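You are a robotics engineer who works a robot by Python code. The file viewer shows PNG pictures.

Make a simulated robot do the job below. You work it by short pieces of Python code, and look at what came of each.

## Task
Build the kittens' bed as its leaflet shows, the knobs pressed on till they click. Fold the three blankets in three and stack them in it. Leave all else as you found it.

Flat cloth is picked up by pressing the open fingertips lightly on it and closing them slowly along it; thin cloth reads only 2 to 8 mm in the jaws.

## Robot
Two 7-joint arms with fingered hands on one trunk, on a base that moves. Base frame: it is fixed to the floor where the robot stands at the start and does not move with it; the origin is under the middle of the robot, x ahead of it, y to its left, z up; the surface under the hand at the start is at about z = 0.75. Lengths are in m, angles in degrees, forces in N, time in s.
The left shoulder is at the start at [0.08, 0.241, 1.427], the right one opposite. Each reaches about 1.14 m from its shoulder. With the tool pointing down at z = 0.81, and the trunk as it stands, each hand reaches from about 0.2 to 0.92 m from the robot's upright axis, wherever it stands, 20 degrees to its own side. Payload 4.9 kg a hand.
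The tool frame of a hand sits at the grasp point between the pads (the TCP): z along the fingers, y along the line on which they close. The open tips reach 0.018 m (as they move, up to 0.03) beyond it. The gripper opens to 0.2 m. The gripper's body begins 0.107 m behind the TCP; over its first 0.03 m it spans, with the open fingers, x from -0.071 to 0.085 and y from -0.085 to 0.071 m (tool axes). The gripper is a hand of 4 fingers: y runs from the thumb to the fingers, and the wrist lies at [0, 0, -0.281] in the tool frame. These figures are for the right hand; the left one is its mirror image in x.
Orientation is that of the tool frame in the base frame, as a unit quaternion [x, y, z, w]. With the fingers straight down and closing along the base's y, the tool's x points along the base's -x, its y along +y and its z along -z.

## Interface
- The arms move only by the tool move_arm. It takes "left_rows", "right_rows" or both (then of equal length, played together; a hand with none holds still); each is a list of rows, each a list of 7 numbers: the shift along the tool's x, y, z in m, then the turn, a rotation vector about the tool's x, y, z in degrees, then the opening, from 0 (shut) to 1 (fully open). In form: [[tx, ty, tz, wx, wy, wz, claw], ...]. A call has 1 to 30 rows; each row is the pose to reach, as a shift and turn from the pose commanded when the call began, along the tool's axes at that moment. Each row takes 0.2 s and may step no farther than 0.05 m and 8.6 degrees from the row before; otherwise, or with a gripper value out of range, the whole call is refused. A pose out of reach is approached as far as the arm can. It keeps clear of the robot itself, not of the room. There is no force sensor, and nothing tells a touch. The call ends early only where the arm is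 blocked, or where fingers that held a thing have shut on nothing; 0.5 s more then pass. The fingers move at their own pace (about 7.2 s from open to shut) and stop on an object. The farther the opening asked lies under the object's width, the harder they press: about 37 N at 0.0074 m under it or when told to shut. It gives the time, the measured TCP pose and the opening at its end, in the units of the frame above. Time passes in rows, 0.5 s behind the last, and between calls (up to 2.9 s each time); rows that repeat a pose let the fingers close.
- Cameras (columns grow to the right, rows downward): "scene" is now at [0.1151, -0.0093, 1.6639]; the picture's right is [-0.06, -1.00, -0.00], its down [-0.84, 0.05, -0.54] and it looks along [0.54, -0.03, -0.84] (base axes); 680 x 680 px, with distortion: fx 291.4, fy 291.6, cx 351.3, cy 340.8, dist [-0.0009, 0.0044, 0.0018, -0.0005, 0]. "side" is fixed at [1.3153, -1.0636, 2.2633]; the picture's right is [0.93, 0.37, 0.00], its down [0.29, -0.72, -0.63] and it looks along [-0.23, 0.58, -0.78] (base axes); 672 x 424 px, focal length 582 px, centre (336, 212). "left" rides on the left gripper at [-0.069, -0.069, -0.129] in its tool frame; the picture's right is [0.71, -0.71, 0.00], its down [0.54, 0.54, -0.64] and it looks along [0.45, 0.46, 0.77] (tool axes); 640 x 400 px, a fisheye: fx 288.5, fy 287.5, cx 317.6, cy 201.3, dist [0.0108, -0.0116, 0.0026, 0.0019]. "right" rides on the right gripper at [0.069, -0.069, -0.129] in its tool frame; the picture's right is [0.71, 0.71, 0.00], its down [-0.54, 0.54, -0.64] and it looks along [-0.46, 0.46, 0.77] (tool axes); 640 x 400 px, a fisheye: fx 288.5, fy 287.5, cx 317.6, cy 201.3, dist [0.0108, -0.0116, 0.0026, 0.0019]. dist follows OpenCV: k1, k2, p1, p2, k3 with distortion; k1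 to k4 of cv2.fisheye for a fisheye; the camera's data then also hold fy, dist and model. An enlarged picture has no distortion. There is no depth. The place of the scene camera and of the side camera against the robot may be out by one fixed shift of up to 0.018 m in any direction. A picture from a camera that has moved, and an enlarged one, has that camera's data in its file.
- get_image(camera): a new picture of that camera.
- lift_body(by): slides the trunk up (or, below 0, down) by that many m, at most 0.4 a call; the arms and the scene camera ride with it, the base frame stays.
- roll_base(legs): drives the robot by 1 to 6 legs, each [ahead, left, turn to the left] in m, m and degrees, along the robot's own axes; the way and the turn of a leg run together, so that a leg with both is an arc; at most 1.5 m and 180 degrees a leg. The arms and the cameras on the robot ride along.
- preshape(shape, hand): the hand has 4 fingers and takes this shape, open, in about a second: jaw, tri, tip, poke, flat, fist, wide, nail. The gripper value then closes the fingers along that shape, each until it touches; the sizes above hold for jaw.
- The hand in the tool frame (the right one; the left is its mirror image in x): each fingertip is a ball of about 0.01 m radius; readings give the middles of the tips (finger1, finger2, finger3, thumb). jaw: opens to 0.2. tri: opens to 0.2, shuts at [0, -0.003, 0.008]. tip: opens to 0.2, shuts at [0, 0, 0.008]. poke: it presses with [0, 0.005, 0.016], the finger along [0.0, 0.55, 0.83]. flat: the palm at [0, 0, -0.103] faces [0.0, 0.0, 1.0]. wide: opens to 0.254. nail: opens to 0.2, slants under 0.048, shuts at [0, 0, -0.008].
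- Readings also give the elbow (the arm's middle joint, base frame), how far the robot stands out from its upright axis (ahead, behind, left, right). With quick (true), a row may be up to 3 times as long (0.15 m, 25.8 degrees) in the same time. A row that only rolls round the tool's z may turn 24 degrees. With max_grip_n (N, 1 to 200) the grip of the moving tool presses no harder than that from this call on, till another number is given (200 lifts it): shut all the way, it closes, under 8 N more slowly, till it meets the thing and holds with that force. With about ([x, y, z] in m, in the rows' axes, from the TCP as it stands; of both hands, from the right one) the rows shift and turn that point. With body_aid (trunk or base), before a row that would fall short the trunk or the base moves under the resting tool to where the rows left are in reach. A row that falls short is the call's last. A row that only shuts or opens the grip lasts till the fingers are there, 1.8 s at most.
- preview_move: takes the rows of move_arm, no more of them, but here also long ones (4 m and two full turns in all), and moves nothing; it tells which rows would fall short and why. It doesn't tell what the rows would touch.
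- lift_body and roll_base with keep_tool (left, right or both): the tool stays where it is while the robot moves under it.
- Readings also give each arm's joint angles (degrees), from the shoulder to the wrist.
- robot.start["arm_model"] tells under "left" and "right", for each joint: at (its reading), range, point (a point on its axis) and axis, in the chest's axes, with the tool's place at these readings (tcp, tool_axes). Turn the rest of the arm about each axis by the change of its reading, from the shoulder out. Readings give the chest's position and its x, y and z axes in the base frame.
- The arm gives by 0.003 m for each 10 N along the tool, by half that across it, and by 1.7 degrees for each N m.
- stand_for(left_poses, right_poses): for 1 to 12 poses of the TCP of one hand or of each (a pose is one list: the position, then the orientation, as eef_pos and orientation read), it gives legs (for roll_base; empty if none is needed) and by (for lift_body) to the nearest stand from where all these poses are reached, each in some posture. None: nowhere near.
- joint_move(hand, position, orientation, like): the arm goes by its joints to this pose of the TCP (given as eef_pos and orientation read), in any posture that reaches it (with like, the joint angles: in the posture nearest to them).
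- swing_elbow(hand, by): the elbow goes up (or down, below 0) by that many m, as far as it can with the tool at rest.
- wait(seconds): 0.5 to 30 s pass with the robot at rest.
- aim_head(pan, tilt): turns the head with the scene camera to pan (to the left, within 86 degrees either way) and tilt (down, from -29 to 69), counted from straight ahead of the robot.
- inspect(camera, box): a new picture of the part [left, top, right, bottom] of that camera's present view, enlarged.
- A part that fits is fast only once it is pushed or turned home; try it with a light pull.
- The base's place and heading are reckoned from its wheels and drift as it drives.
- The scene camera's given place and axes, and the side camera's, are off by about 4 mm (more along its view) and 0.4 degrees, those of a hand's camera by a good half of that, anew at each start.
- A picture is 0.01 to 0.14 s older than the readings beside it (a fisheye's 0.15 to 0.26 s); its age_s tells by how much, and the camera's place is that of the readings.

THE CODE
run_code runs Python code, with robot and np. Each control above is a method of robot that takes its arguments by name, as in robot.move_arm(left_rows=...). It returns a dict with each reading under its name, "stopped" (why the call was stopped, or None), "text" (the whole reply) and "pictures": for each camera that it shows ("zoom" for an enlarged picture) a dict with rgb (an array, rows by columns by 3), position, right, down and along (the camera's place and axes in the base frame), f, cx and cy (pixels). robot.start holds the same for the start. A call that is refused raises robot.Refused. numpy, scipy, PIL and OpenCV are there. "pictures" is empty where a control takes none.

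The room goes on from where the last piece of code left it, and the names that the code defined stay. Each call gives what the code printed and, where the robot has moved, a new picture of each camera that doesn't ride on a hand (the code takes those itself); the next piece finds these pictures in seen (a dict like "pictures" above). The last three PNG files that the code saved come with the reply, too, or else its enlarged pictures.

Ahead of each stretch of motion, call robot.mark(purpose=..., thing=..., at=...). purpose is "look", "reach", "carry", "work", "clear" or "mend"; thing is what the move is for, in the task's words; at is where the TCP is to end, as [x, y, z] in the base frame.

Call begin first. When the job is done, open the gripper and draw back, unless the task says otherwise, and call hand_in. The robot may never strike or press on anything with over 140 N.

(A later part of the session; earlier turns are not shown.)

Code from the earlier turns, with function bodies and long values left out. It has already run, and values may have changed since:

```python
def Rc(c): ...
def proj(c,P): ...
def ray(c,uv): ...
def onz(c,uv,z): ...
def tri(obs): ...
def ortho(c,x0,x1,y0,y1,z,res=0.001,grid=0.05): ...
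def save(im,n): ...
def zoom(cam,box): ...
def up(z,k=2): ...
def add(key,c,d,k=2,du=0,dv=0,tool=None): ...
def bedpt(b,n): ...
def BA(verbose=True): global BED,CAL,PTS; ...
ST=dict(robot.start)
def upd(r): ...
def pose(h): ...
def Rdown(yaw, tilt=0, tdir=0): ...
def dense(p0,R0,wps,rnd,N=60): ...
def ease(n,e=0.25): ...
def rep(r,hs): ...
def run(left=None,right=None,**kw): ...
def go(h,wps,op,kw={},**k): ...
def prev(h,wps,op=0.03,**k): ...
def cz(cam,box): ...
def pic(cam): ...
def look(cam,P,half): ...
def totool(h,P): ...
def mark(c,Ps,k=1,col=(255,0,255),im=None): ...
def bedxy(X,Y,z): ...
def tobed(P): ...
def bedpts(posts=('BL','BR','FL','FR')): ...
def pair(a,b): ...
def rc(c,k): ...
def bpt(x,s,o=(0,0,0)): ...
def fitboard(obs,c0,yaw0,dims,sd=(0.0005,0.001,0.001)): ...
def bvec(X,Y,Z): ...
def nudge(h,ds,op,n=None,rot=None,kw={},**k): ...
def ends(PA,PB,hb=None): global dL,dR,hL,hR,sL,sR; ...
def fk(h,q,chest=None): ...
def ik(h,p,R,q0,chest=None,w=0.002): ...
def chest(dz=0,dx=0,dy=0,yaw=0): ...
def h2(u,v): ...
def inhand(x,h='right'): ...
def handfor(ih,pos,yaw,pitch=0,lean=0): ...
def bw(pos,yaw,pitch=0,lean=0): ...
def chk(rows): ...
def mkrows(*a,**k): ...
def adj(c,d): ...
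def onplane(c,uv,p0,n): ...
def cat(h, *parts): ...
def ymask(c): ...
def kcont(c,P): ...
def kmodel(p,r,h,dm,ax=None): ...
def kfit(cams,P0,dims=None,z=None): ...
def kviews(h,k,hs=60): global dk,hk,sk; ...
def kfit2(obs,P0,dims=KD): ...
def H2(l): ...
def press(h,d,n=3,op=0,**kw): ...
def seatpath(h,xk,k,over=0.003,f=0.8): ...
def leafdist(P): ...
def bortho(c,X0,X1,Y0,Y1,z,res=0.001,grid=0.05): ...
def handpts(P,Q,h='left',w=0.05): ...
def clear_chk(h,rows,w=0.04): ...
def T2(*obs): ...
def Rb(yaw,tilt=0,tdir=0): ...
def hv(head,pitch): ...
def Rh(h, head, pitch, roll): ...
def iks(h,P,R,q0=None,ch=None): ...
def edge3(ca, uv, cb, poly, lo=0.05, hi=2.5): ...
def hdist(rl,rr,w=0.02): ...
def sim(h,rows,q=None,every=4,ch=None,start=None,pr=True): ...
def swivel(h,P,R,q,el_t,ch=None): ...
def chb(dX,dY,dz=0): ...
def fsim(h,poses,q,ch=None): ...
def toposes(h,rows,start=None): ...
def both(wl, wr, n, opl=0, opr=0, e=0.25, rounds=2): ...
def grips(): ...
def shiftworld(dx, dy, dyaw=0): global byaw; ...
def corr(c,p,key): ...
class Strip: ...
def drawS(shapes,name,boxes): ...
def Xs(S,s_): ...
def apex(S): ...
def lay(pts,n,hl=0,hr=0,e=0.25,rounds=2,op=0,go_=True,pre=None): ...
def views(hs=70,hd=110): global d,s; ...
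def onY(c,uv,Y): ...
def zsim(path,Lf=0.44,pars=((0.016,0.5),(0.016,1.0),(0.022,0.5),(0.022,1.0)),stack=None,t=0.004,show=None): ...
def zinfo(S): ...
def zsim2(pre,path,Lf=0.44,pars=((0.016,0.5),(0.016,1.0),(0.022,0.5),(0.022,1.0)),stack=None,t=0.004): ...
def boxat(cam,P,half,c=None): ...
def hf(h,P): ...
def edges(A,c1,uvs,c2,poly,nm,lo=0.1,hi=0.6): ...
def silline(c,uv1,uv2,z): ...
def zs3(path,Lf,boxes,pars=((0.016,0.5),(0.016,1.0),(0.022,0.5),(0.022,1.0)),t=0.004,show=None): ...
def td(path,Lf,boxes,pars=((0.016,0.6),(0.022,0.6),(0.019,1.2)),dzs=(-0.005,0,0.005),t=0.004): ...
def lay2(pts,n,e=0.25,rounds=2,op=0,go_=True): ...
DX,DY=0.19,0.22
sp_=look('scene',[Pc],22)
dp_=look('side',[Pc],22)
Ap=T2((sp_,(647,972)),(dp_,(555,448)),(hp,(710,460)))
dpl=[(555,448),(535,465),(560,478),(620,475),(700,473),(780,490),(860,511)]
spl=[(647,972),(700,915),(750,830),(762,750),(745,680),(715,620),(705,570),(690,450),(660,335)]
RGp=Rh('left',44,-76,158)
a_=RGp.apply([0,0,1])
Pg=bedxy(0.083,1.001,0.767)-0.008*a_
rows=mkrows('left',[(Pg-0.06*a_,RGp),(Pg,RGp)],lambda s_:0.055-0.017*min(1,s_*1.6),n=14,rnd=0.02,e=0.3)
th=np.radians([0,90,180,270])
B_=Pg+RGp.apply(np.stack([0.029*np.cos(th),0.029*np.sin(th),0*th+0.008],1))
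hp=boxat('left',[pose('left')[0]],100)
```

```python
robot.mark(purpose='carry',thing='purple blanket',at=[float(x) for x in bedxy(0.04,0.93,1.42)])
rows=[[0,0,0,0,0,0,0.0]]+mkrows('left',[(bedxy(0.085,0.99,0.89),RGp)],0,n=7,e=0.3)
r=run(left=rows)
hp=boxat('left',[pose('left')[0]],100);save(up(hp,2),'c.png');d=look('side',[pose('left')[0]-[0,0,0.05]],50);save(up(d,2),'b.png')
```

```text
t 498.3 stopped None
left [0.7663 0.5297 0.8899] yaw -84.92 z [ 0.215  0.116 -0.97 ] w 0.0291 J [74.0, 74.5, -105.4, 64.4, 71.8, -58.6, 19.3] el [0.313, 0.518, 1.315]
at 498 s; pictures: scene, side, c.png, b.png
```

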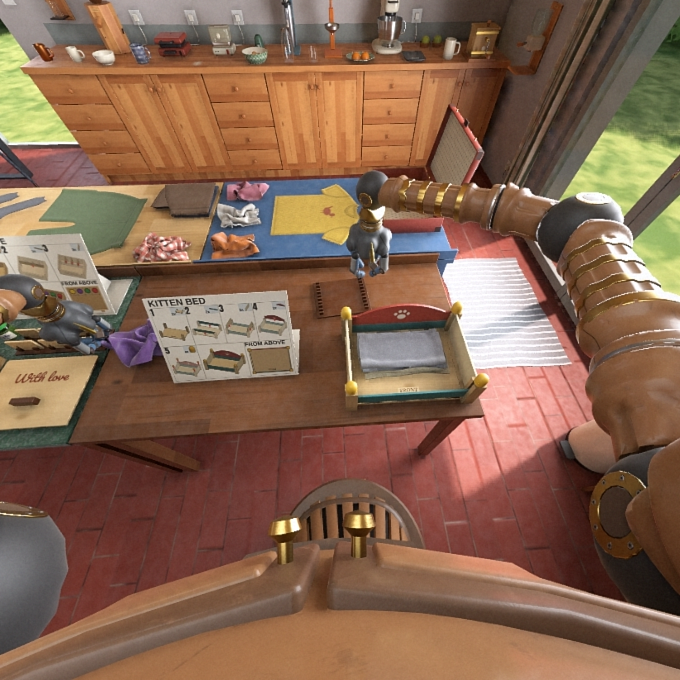

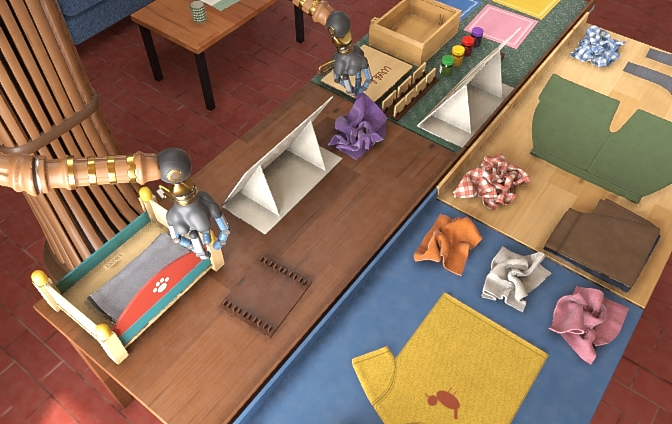

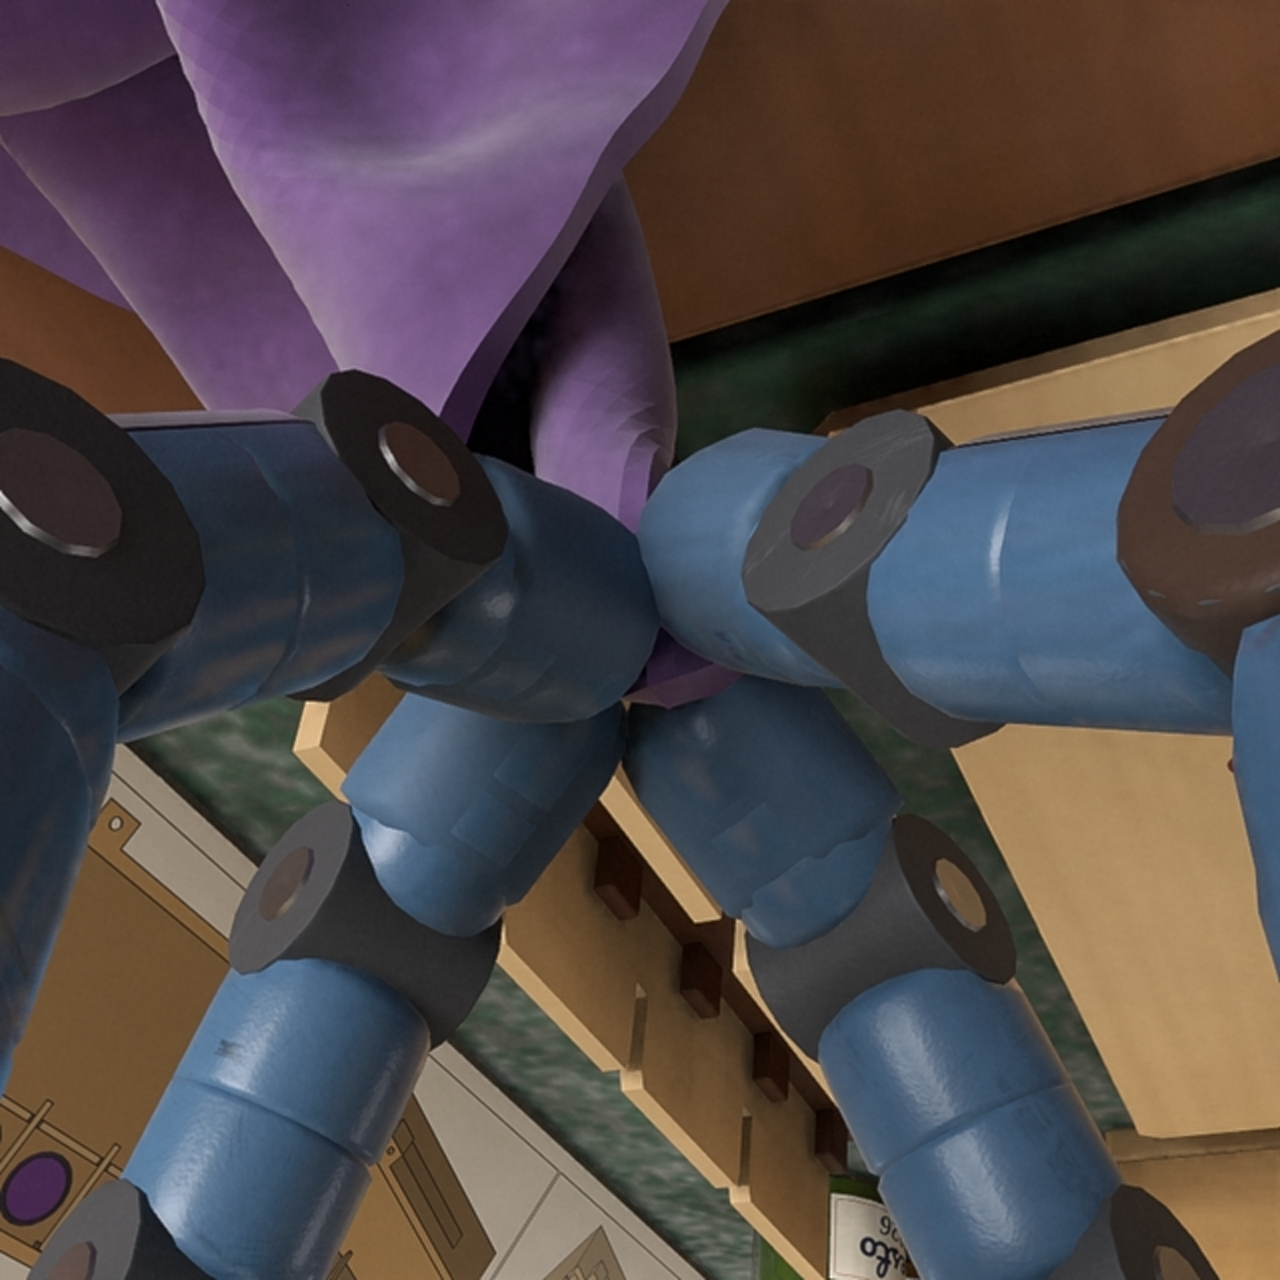

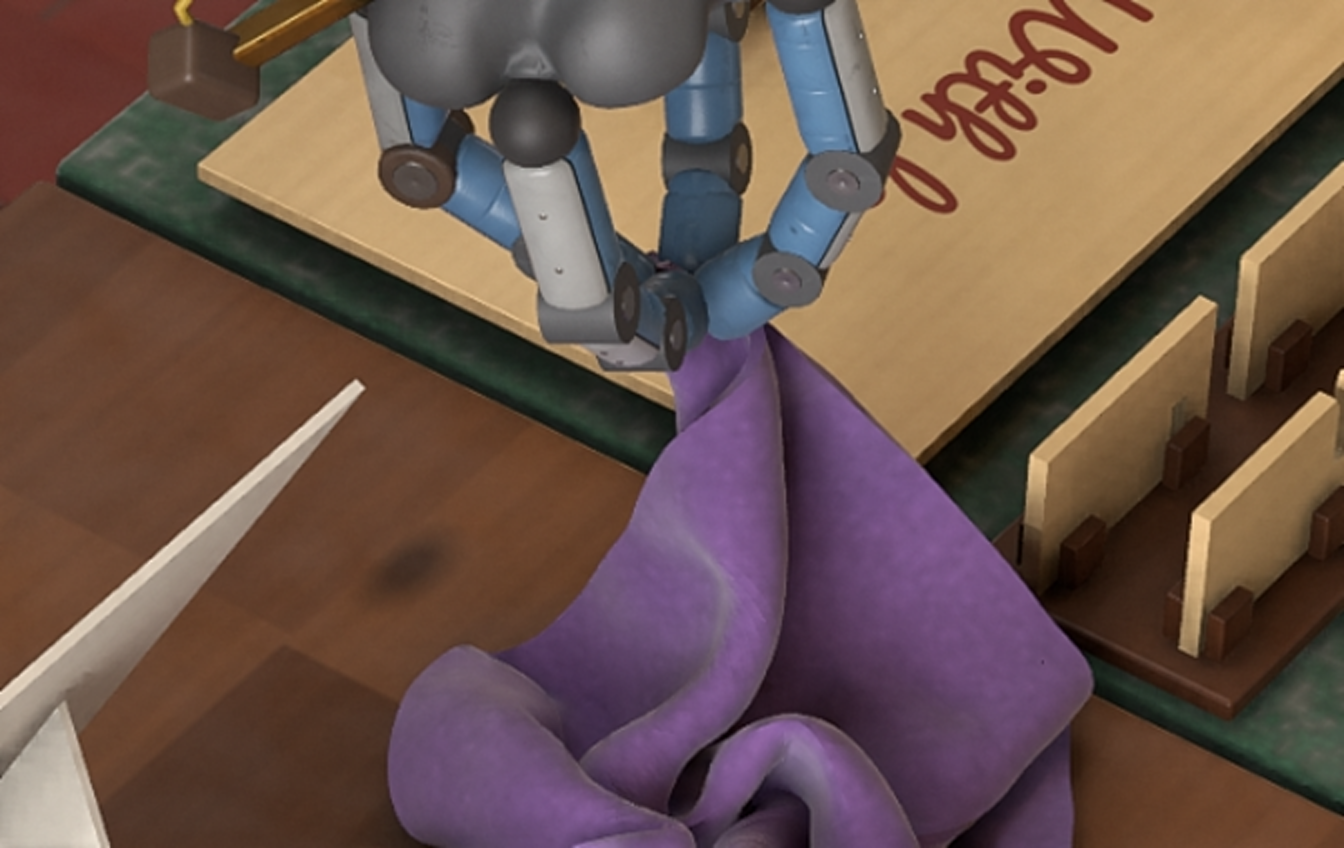

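```python
print(ST['left_fingertips'])
wps=[(bedxy(0.09,0.965,1.1),Rh('left',40,-70,158)),(bedxy(0.08,0.95,1.28),Rh('left',36,-62,158)),(bedxy(0.04,0.93,1.42),Rh('left',32,-55,158))]
rows=mkrows('left',wps,0,n=22,rnd=0.05,e=0.24);chk(rows)
Q,E=fsim('left',toposes('left',rows),ST['left_joint angles']);print(E,Q[-1].round())
assert E<0.002
r=run(left=rows)
pc=pose('left')[0]-[0,0,0.3]
s=look('scene',[pc],120); d=look('side',[pc],110); hl_=pic('left');save(up(s,2),'a.png');save(up(d,2),'b.png');save(up(hl_,2),'c.png')
```

```text
[[-0.0096, -0.0007, -0.0004], [-0.0019, 0.0129, 0.0021], [0.0131, -0.0004, 0.0023], [-0.0004, -0.015, 0.0029]]
step 0.032 1.7
1.653629623710505e-06 [ 95. 107. -77. 104.  85. -73.  23.]
t 503.3 stopped None
left [0.7097 0.4839 1.4203] yaw -100.43 z [ 0.543  0.167 -0.823] w 0.0272 J [95.3, 106.3, -76.6, 103.7, 84.8, -73.4, 22.6] el [0.17, 0.586, 1.58]
at 504 s; pictures: scene, side, a.png, b.png, c.png
```

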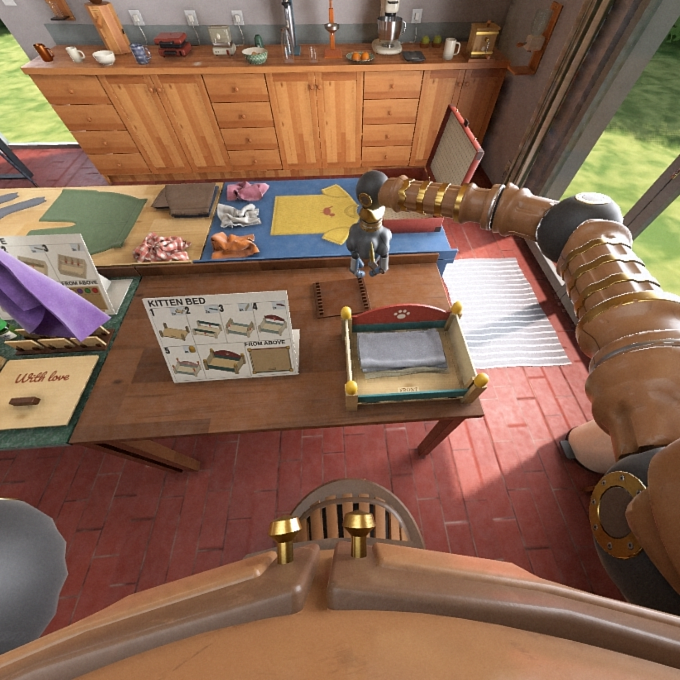

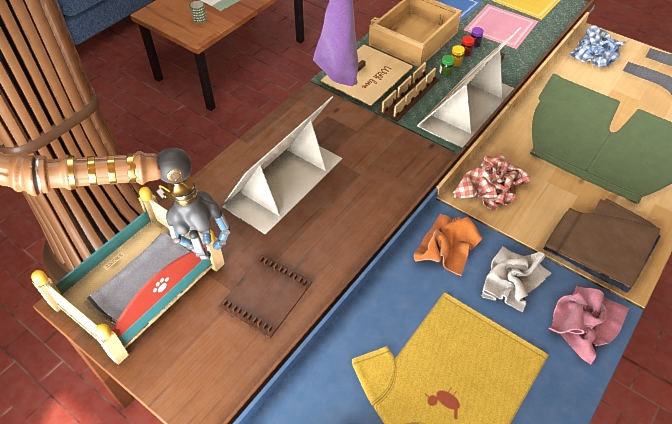

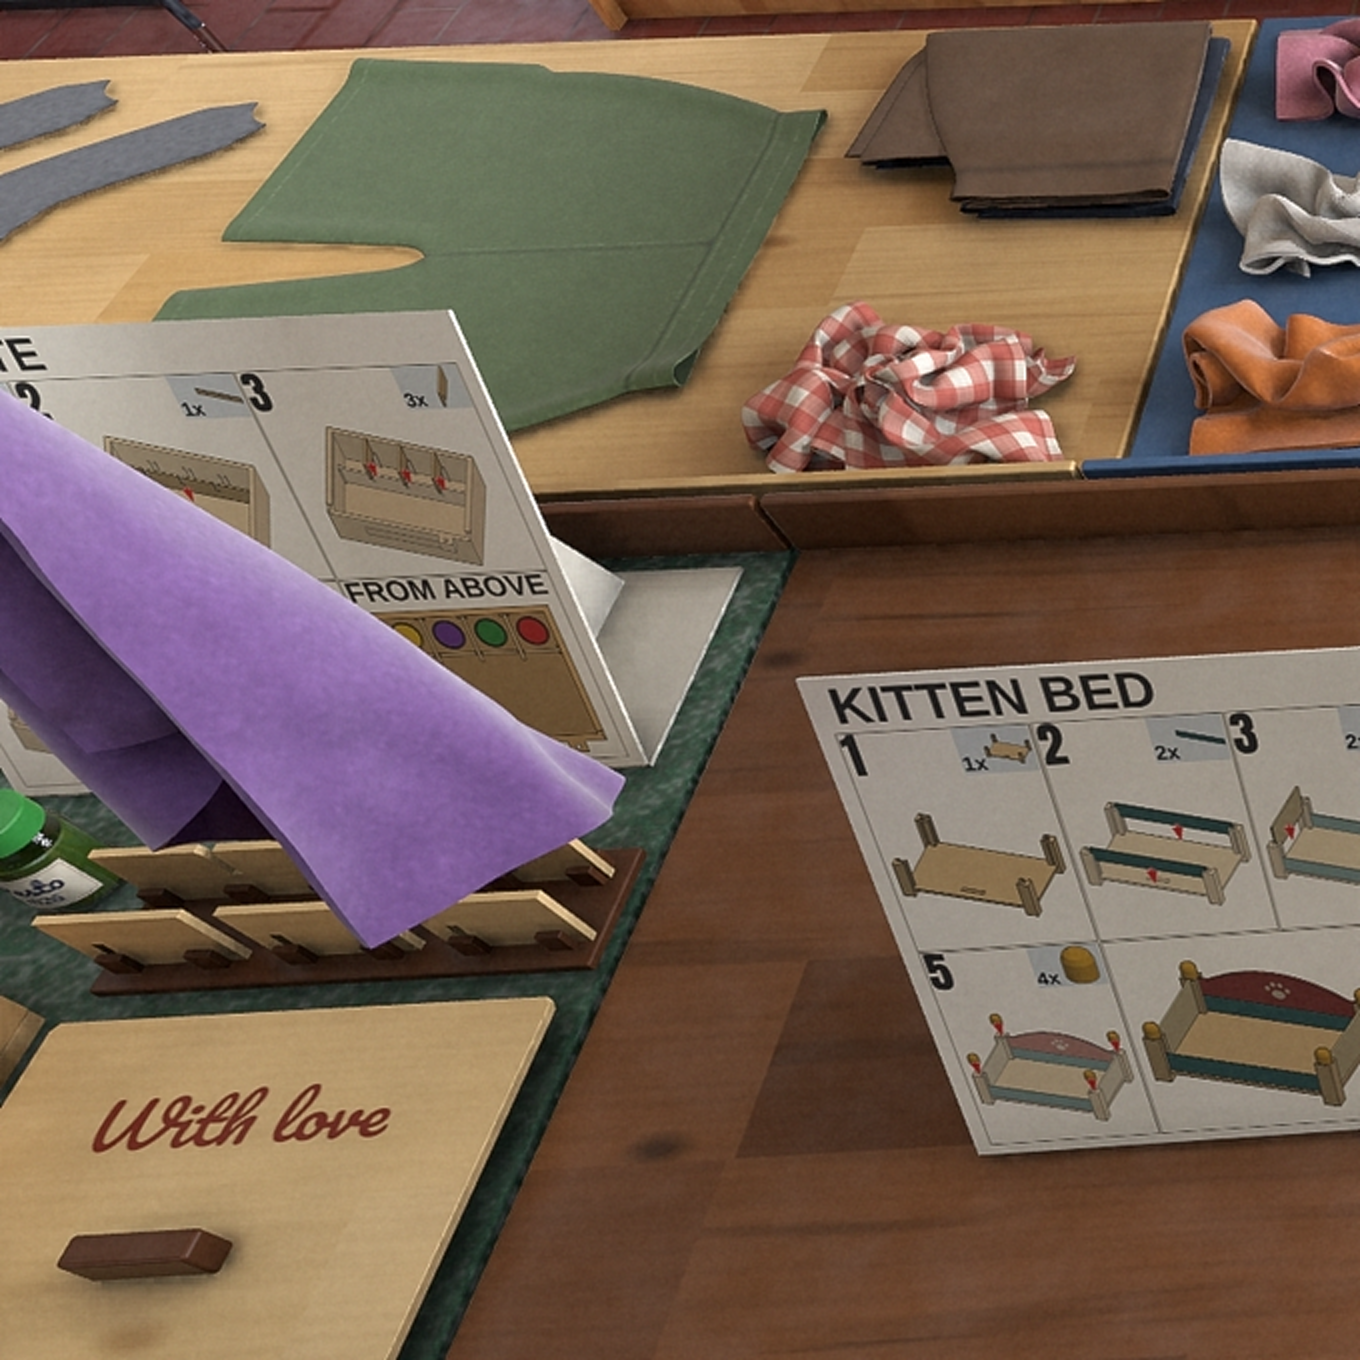

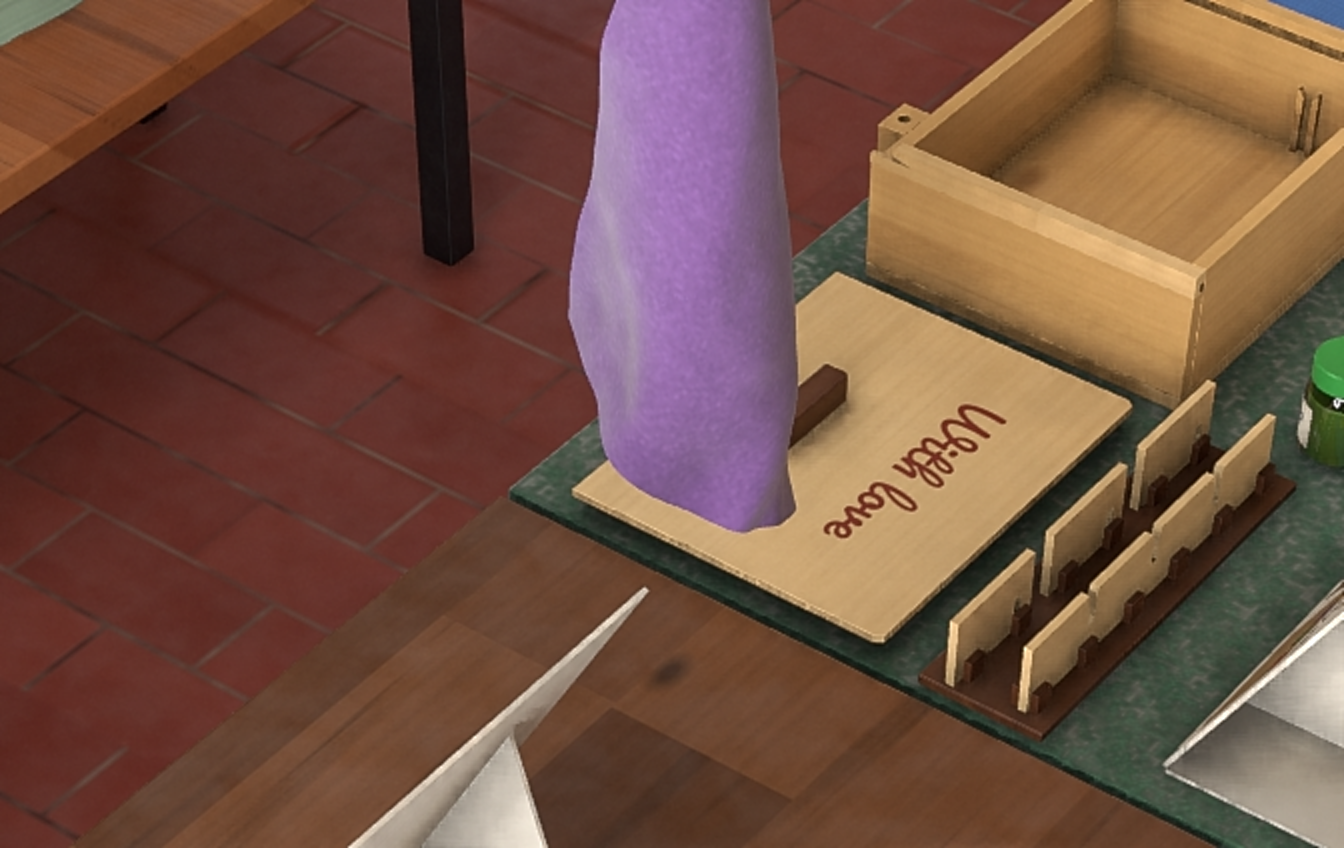

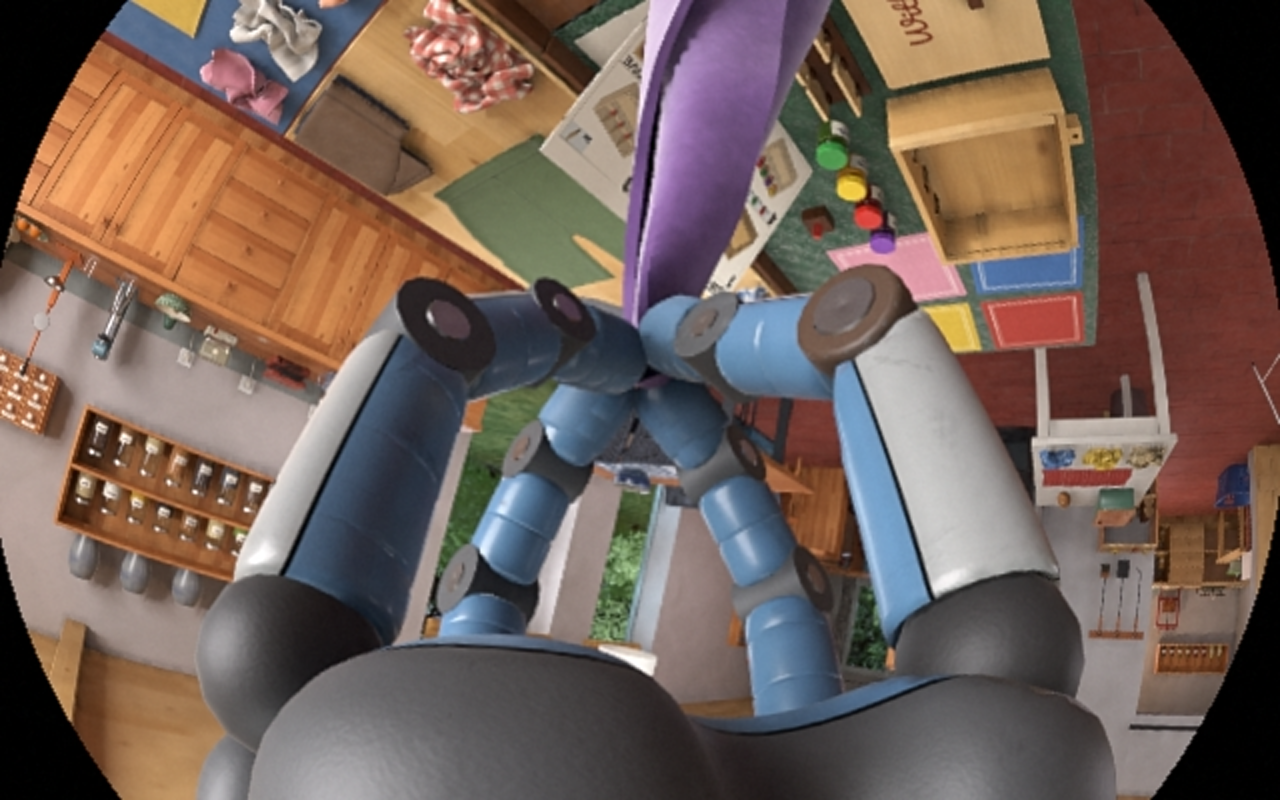

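```python
robot.mark(purpose='carry',thing='purple blanket',at=[float(x) for x in pose('left')[0]-bvec(DX,DY,0)])
r=upd(robot.roll_base(legs=[[-DX,-DY,0]]));rep(r,['left','right']);print(tobed(np.array(ST['chest position'])),ST['robot x, y, heading'])
sb=look('scene',bedpts(),80); save(mark(sb,bedpts(),2),'c.png')
pc=pose('left')[0]-[0,0,0.3]
s=look('scene',[pc],100); d=look('side',[pc],110);save(up(s,2),'a.png');save(up(d,2),'b.png')
```

```text
t 506.2 stopped None
left [0.4663 0.3228 1.422 ] yaw -100.50 z [ 0.546  0.168 -0.82 ] w 0.0272 J [95.0, 106.2, -76.9, 103.3, 84.6, -73.3, 22.5] el [-0.07, 0.426, 1.579]
right [ 0.431  -0.5109  1.0089] yaw -59.89 z [ 0.136 -0.035 -0.99 ] w 0.0277 J [26.5, 81.0, -98.9, 78.1, 76.1, -74.6, 9.5] el [0.045, -0.714, 1.369]
[[-0.77417048 -0.00095784  1.4447    ]] [-0.3228, -0.1955, -15.4]
at 508 s; pictures: scene, side, c.png, a.png, b.png
```

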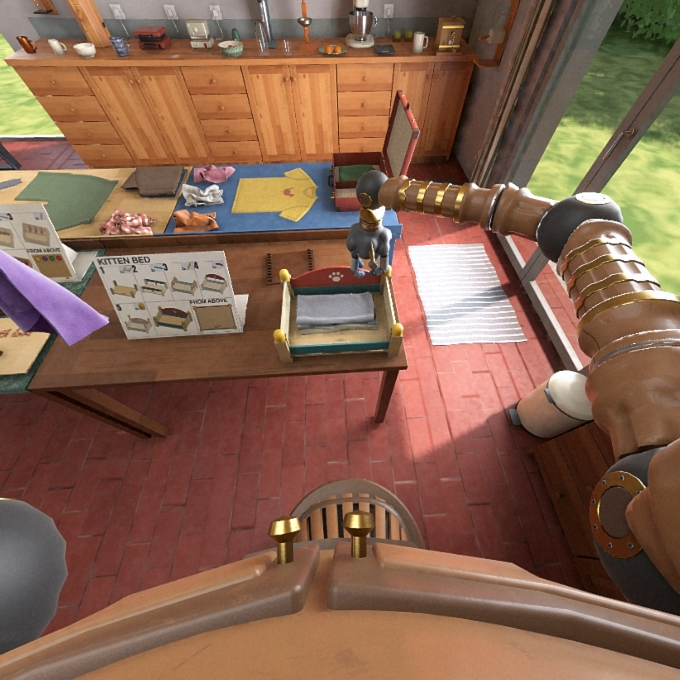

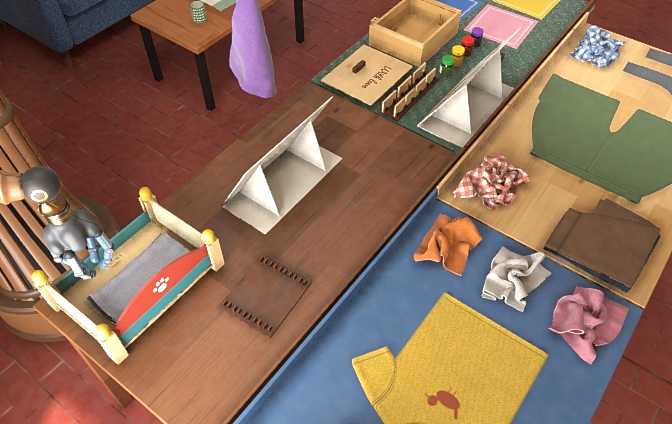

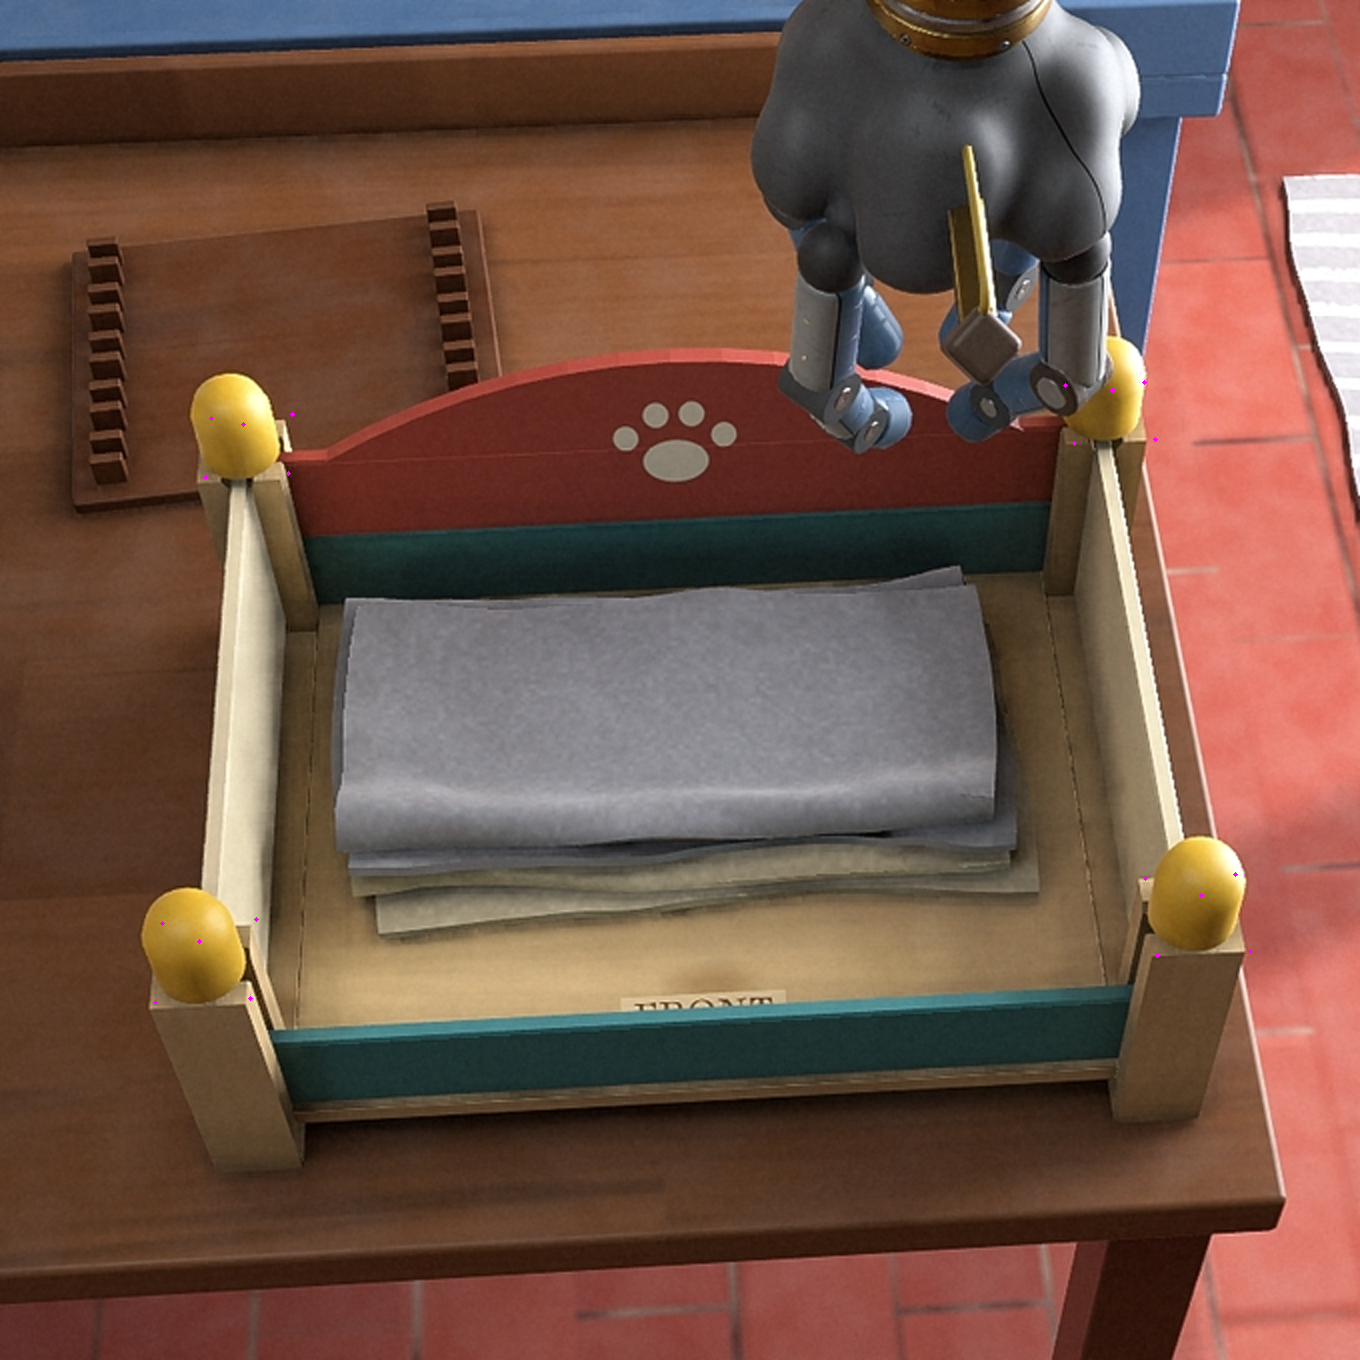

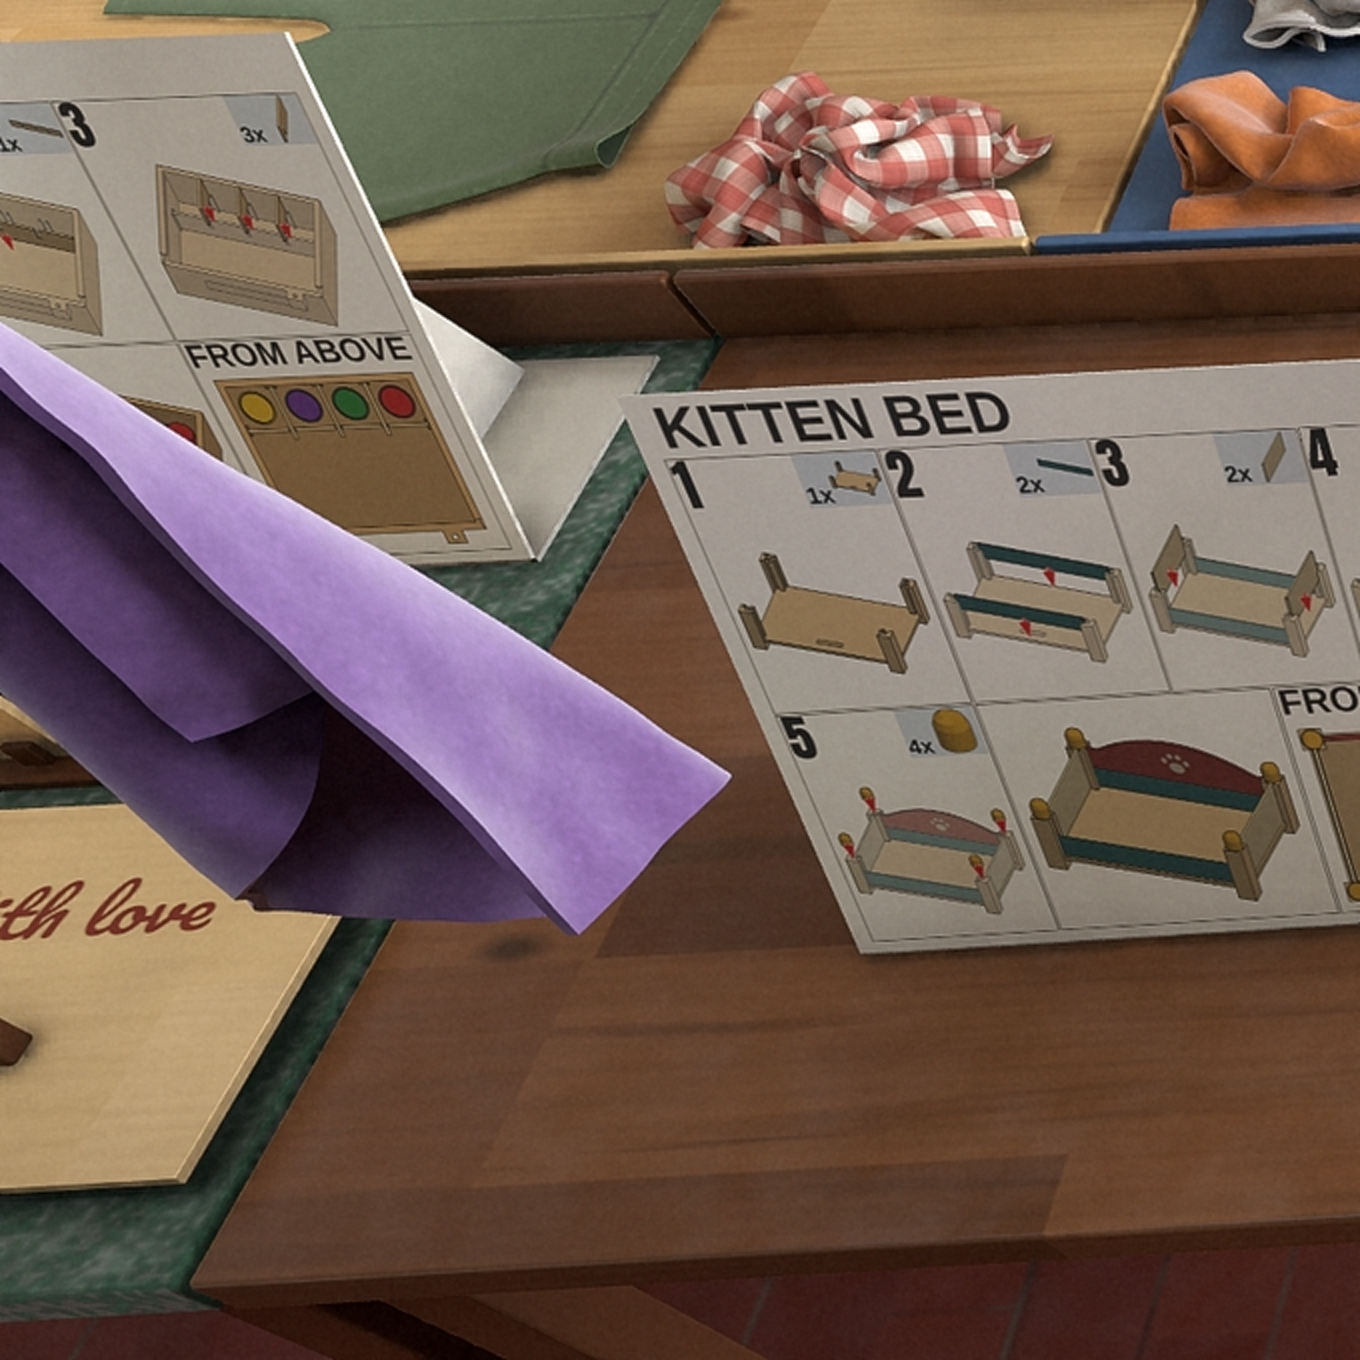

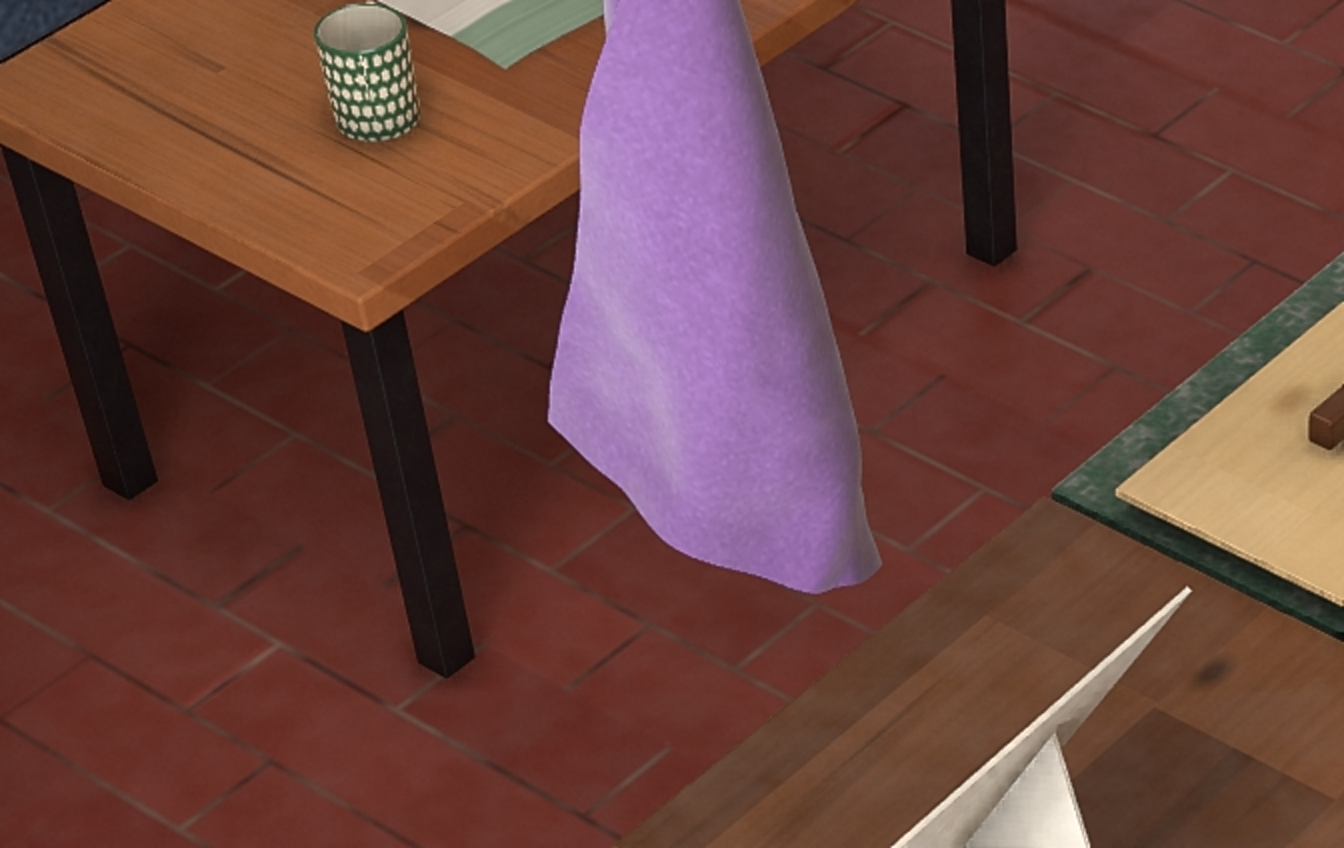

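```python
v_=bvec(-0.002,0.003,0);shiftworld(v_[0],v_[1],0)
s=cz('scene',[0,235,120,355]); d=look('side',[pc],110); hl_=cz('left',[260,0,460,200]);save(up(s,2),'a.png');save(up(hl_,2),'c.png')
print(tobed(pose('left')[0]))
for zz in (1.2,1.17,1.14,1.11): print(tobed(onz(s,h2(330,800),zz)).round(3))
```

```text
[[-0.14839195  0.70830563  1.422     ]]
[[-0.239  0.627  1.2  ]]
[[-0.212  0.667  1.17 ]]
[[-0.185  0.708  1.14 ]]
[[-0.158  0.749  1.11 ]]
at 512 s; pictures: a.png, c.png
```

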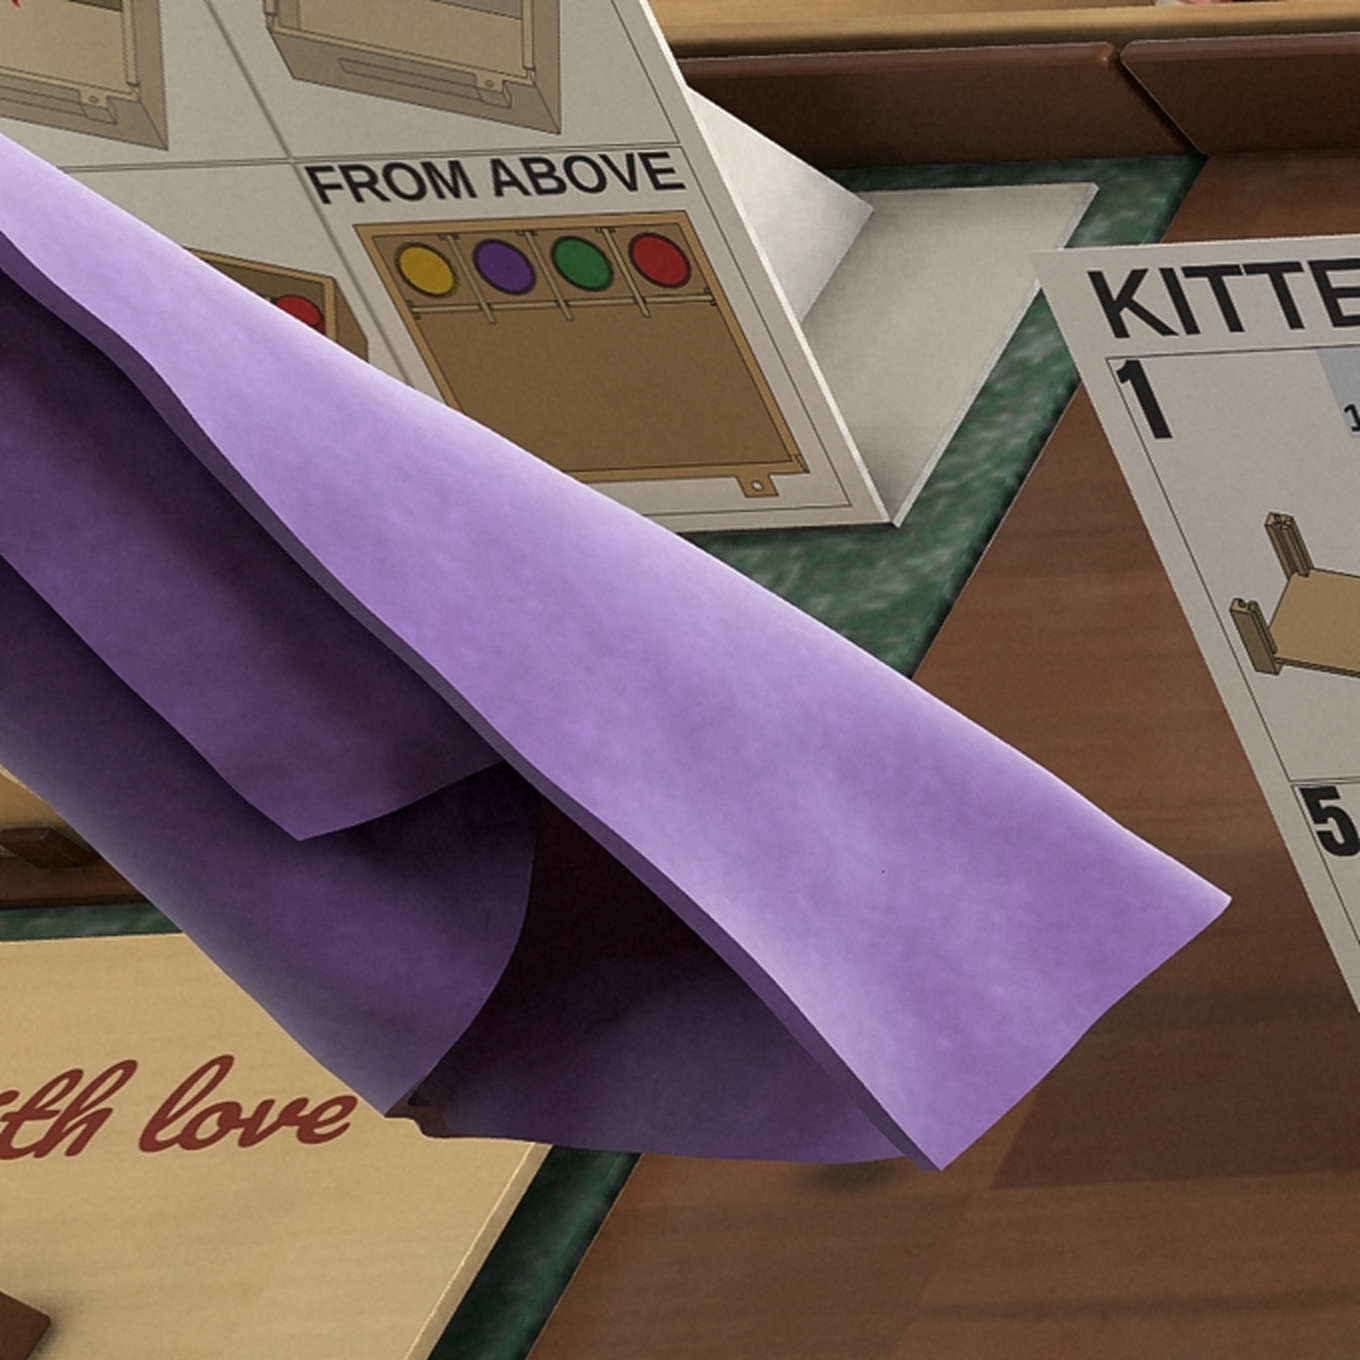

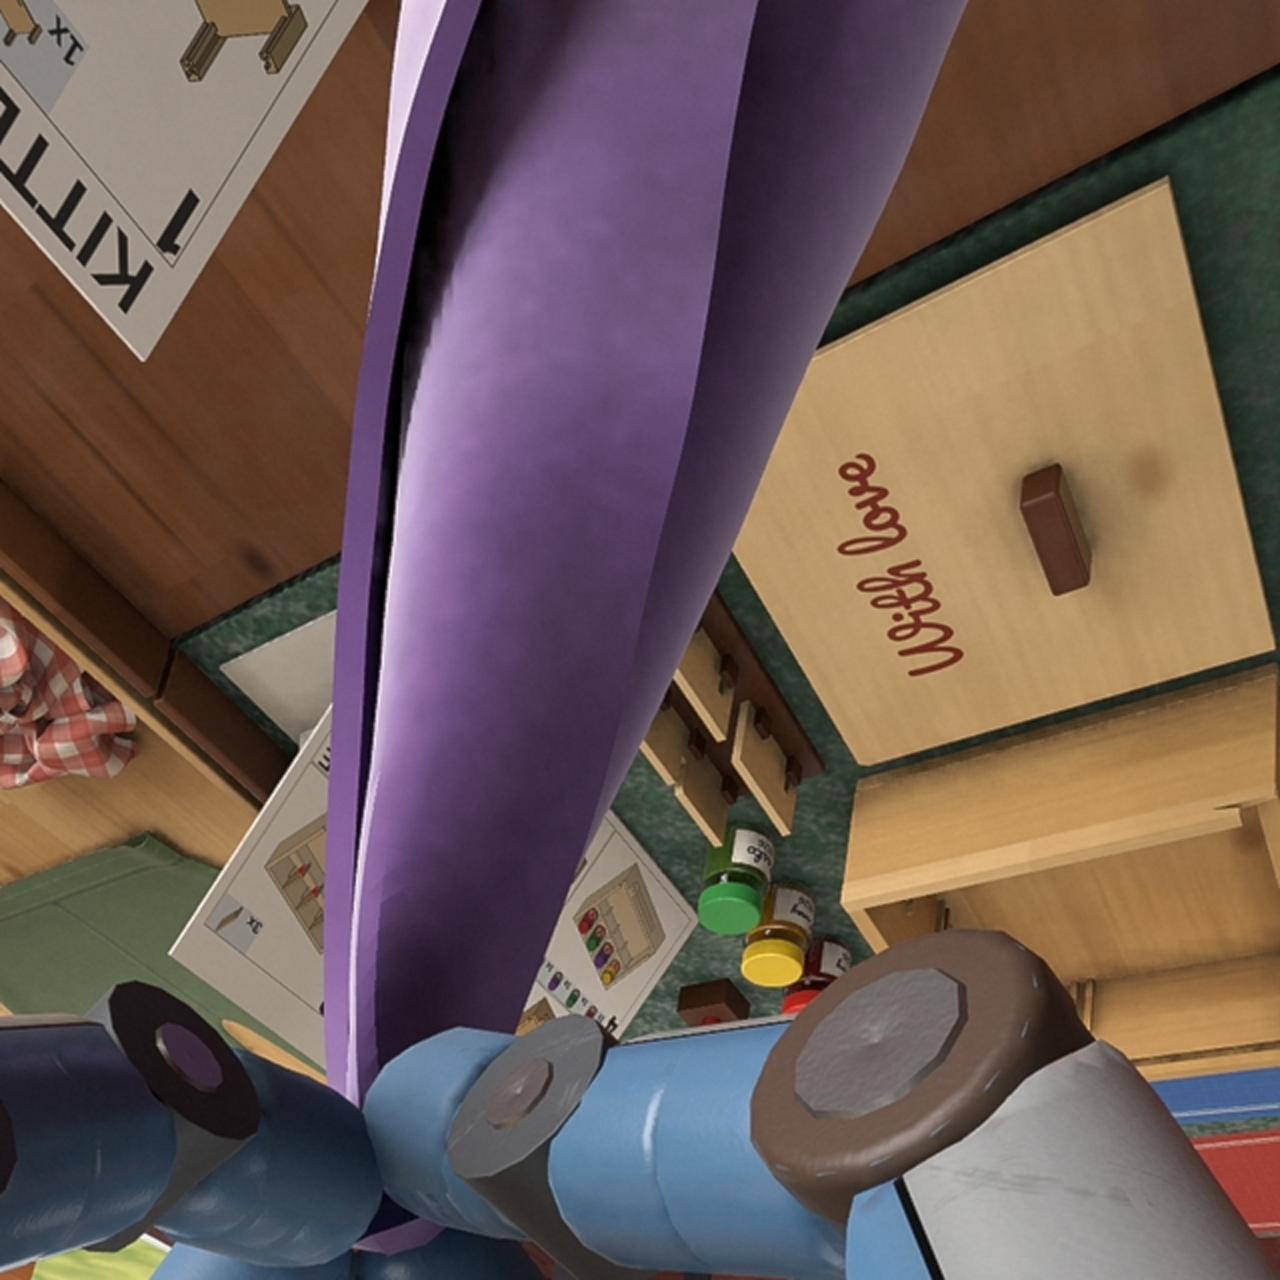

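```python
PL=bedxy(0.01,0.08,1.53);RL=Rh('left',-20,-66,45)
RR=Rh('right',45,-18,-90);PR=bedxy(-0.115,-0.055,1.275)
wl=[(bedxy(-0.08,0.40,1.49),Rh('left',6,-60,102)),(PL,RL)]
wr=[(bedxy(-0.04,-0.11,1.14),Rh('right',22,-50,-135)),(PR,RR)]
rl,rr=both(wl,wr,28,0,lambda s_:0.028+0.022*s_,e=0.2)
```

```text
step 0.029 3.3
step 0.014 4.2
hands gap 0.247 tcp dist 0.314 0.927 0.314
left err 0.0 [ 71. 116. -71. 106. 100. -79.  85.] [ 34. 122. -82.  83. 108. -81. 123.]
right err 0.0 [ 53.  76. -93. 122.  46. -65.  55.] [ 66.  55. -86. 136.  43. -48.  67.]
at 512 s; pictures: none, as the robot has not moved
```

```python
PL=bedxy(0.01,0.08,1.51);RL=Rh('left',-25,-60,40)
PR=bedxy(-0.115,-0.055,1.26)
wl=[(bedxy(-0.08,0.40,1.48),Rh('left',4,-57,100)),(PL,RL)]
wr=[(bedxy(-0.04,-0.11,1.135),Rh('right',22,-50,-135)),(PR,RR)]
rl,rr=both(wl,wr,28,0,lambda s_:0.028+0.022*s_,e=0.2)
robot.mark(purpose='carry',thing='purple blanket',at=[float(x) for x in PL])
r=run(left=rl,right=rr)
Bn=PL-[0,0,0.28]
s=look('scene',[Bn],80); d=look('side',[Bn],100); hr=boxat('right',[Bn],130); save(up(s,2),'a.png');save(up(d,2),'b.png');save(up(hr,2),'c.png')
```

```text
step 0.029 3.4
step 0.014 4.2
hands gap 0.242 tcp dist 0.31 0.927 0.31
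left err 0.0 [ 72. 114. -71. 109.  97. -76.  87.] [ 39. 118. -79.  91. 103. -74. 127.]
right err 0.0 [ 53.  75. -93. 122.  45. -64.  55.] [ 67.  54. -88. 135.  42. -47.  66.]
t 518.6 stopped None
left [ 0.4551 -0.3227  1.5089] yaw -36.01 z [ 0.379 -0.325 -0.866] w 0.0269 J [37.3, 108.3, -68.1, 92.0, 92.9, -85.2, 129.4] el [0.218, 0.136, 1.6]
right [ 0.2987 -0.421   1.2596] yaw -133.23 z [ 0.827  0.472 -0.306] w 0.049 J [67.2, 53.2, -88.2, 136.4, 41.1, -47.6, 65.8] el [-0.223, -0.802, 1.178]
at 520 s; pictures: scene, side, a.png, b.png, c.png
```

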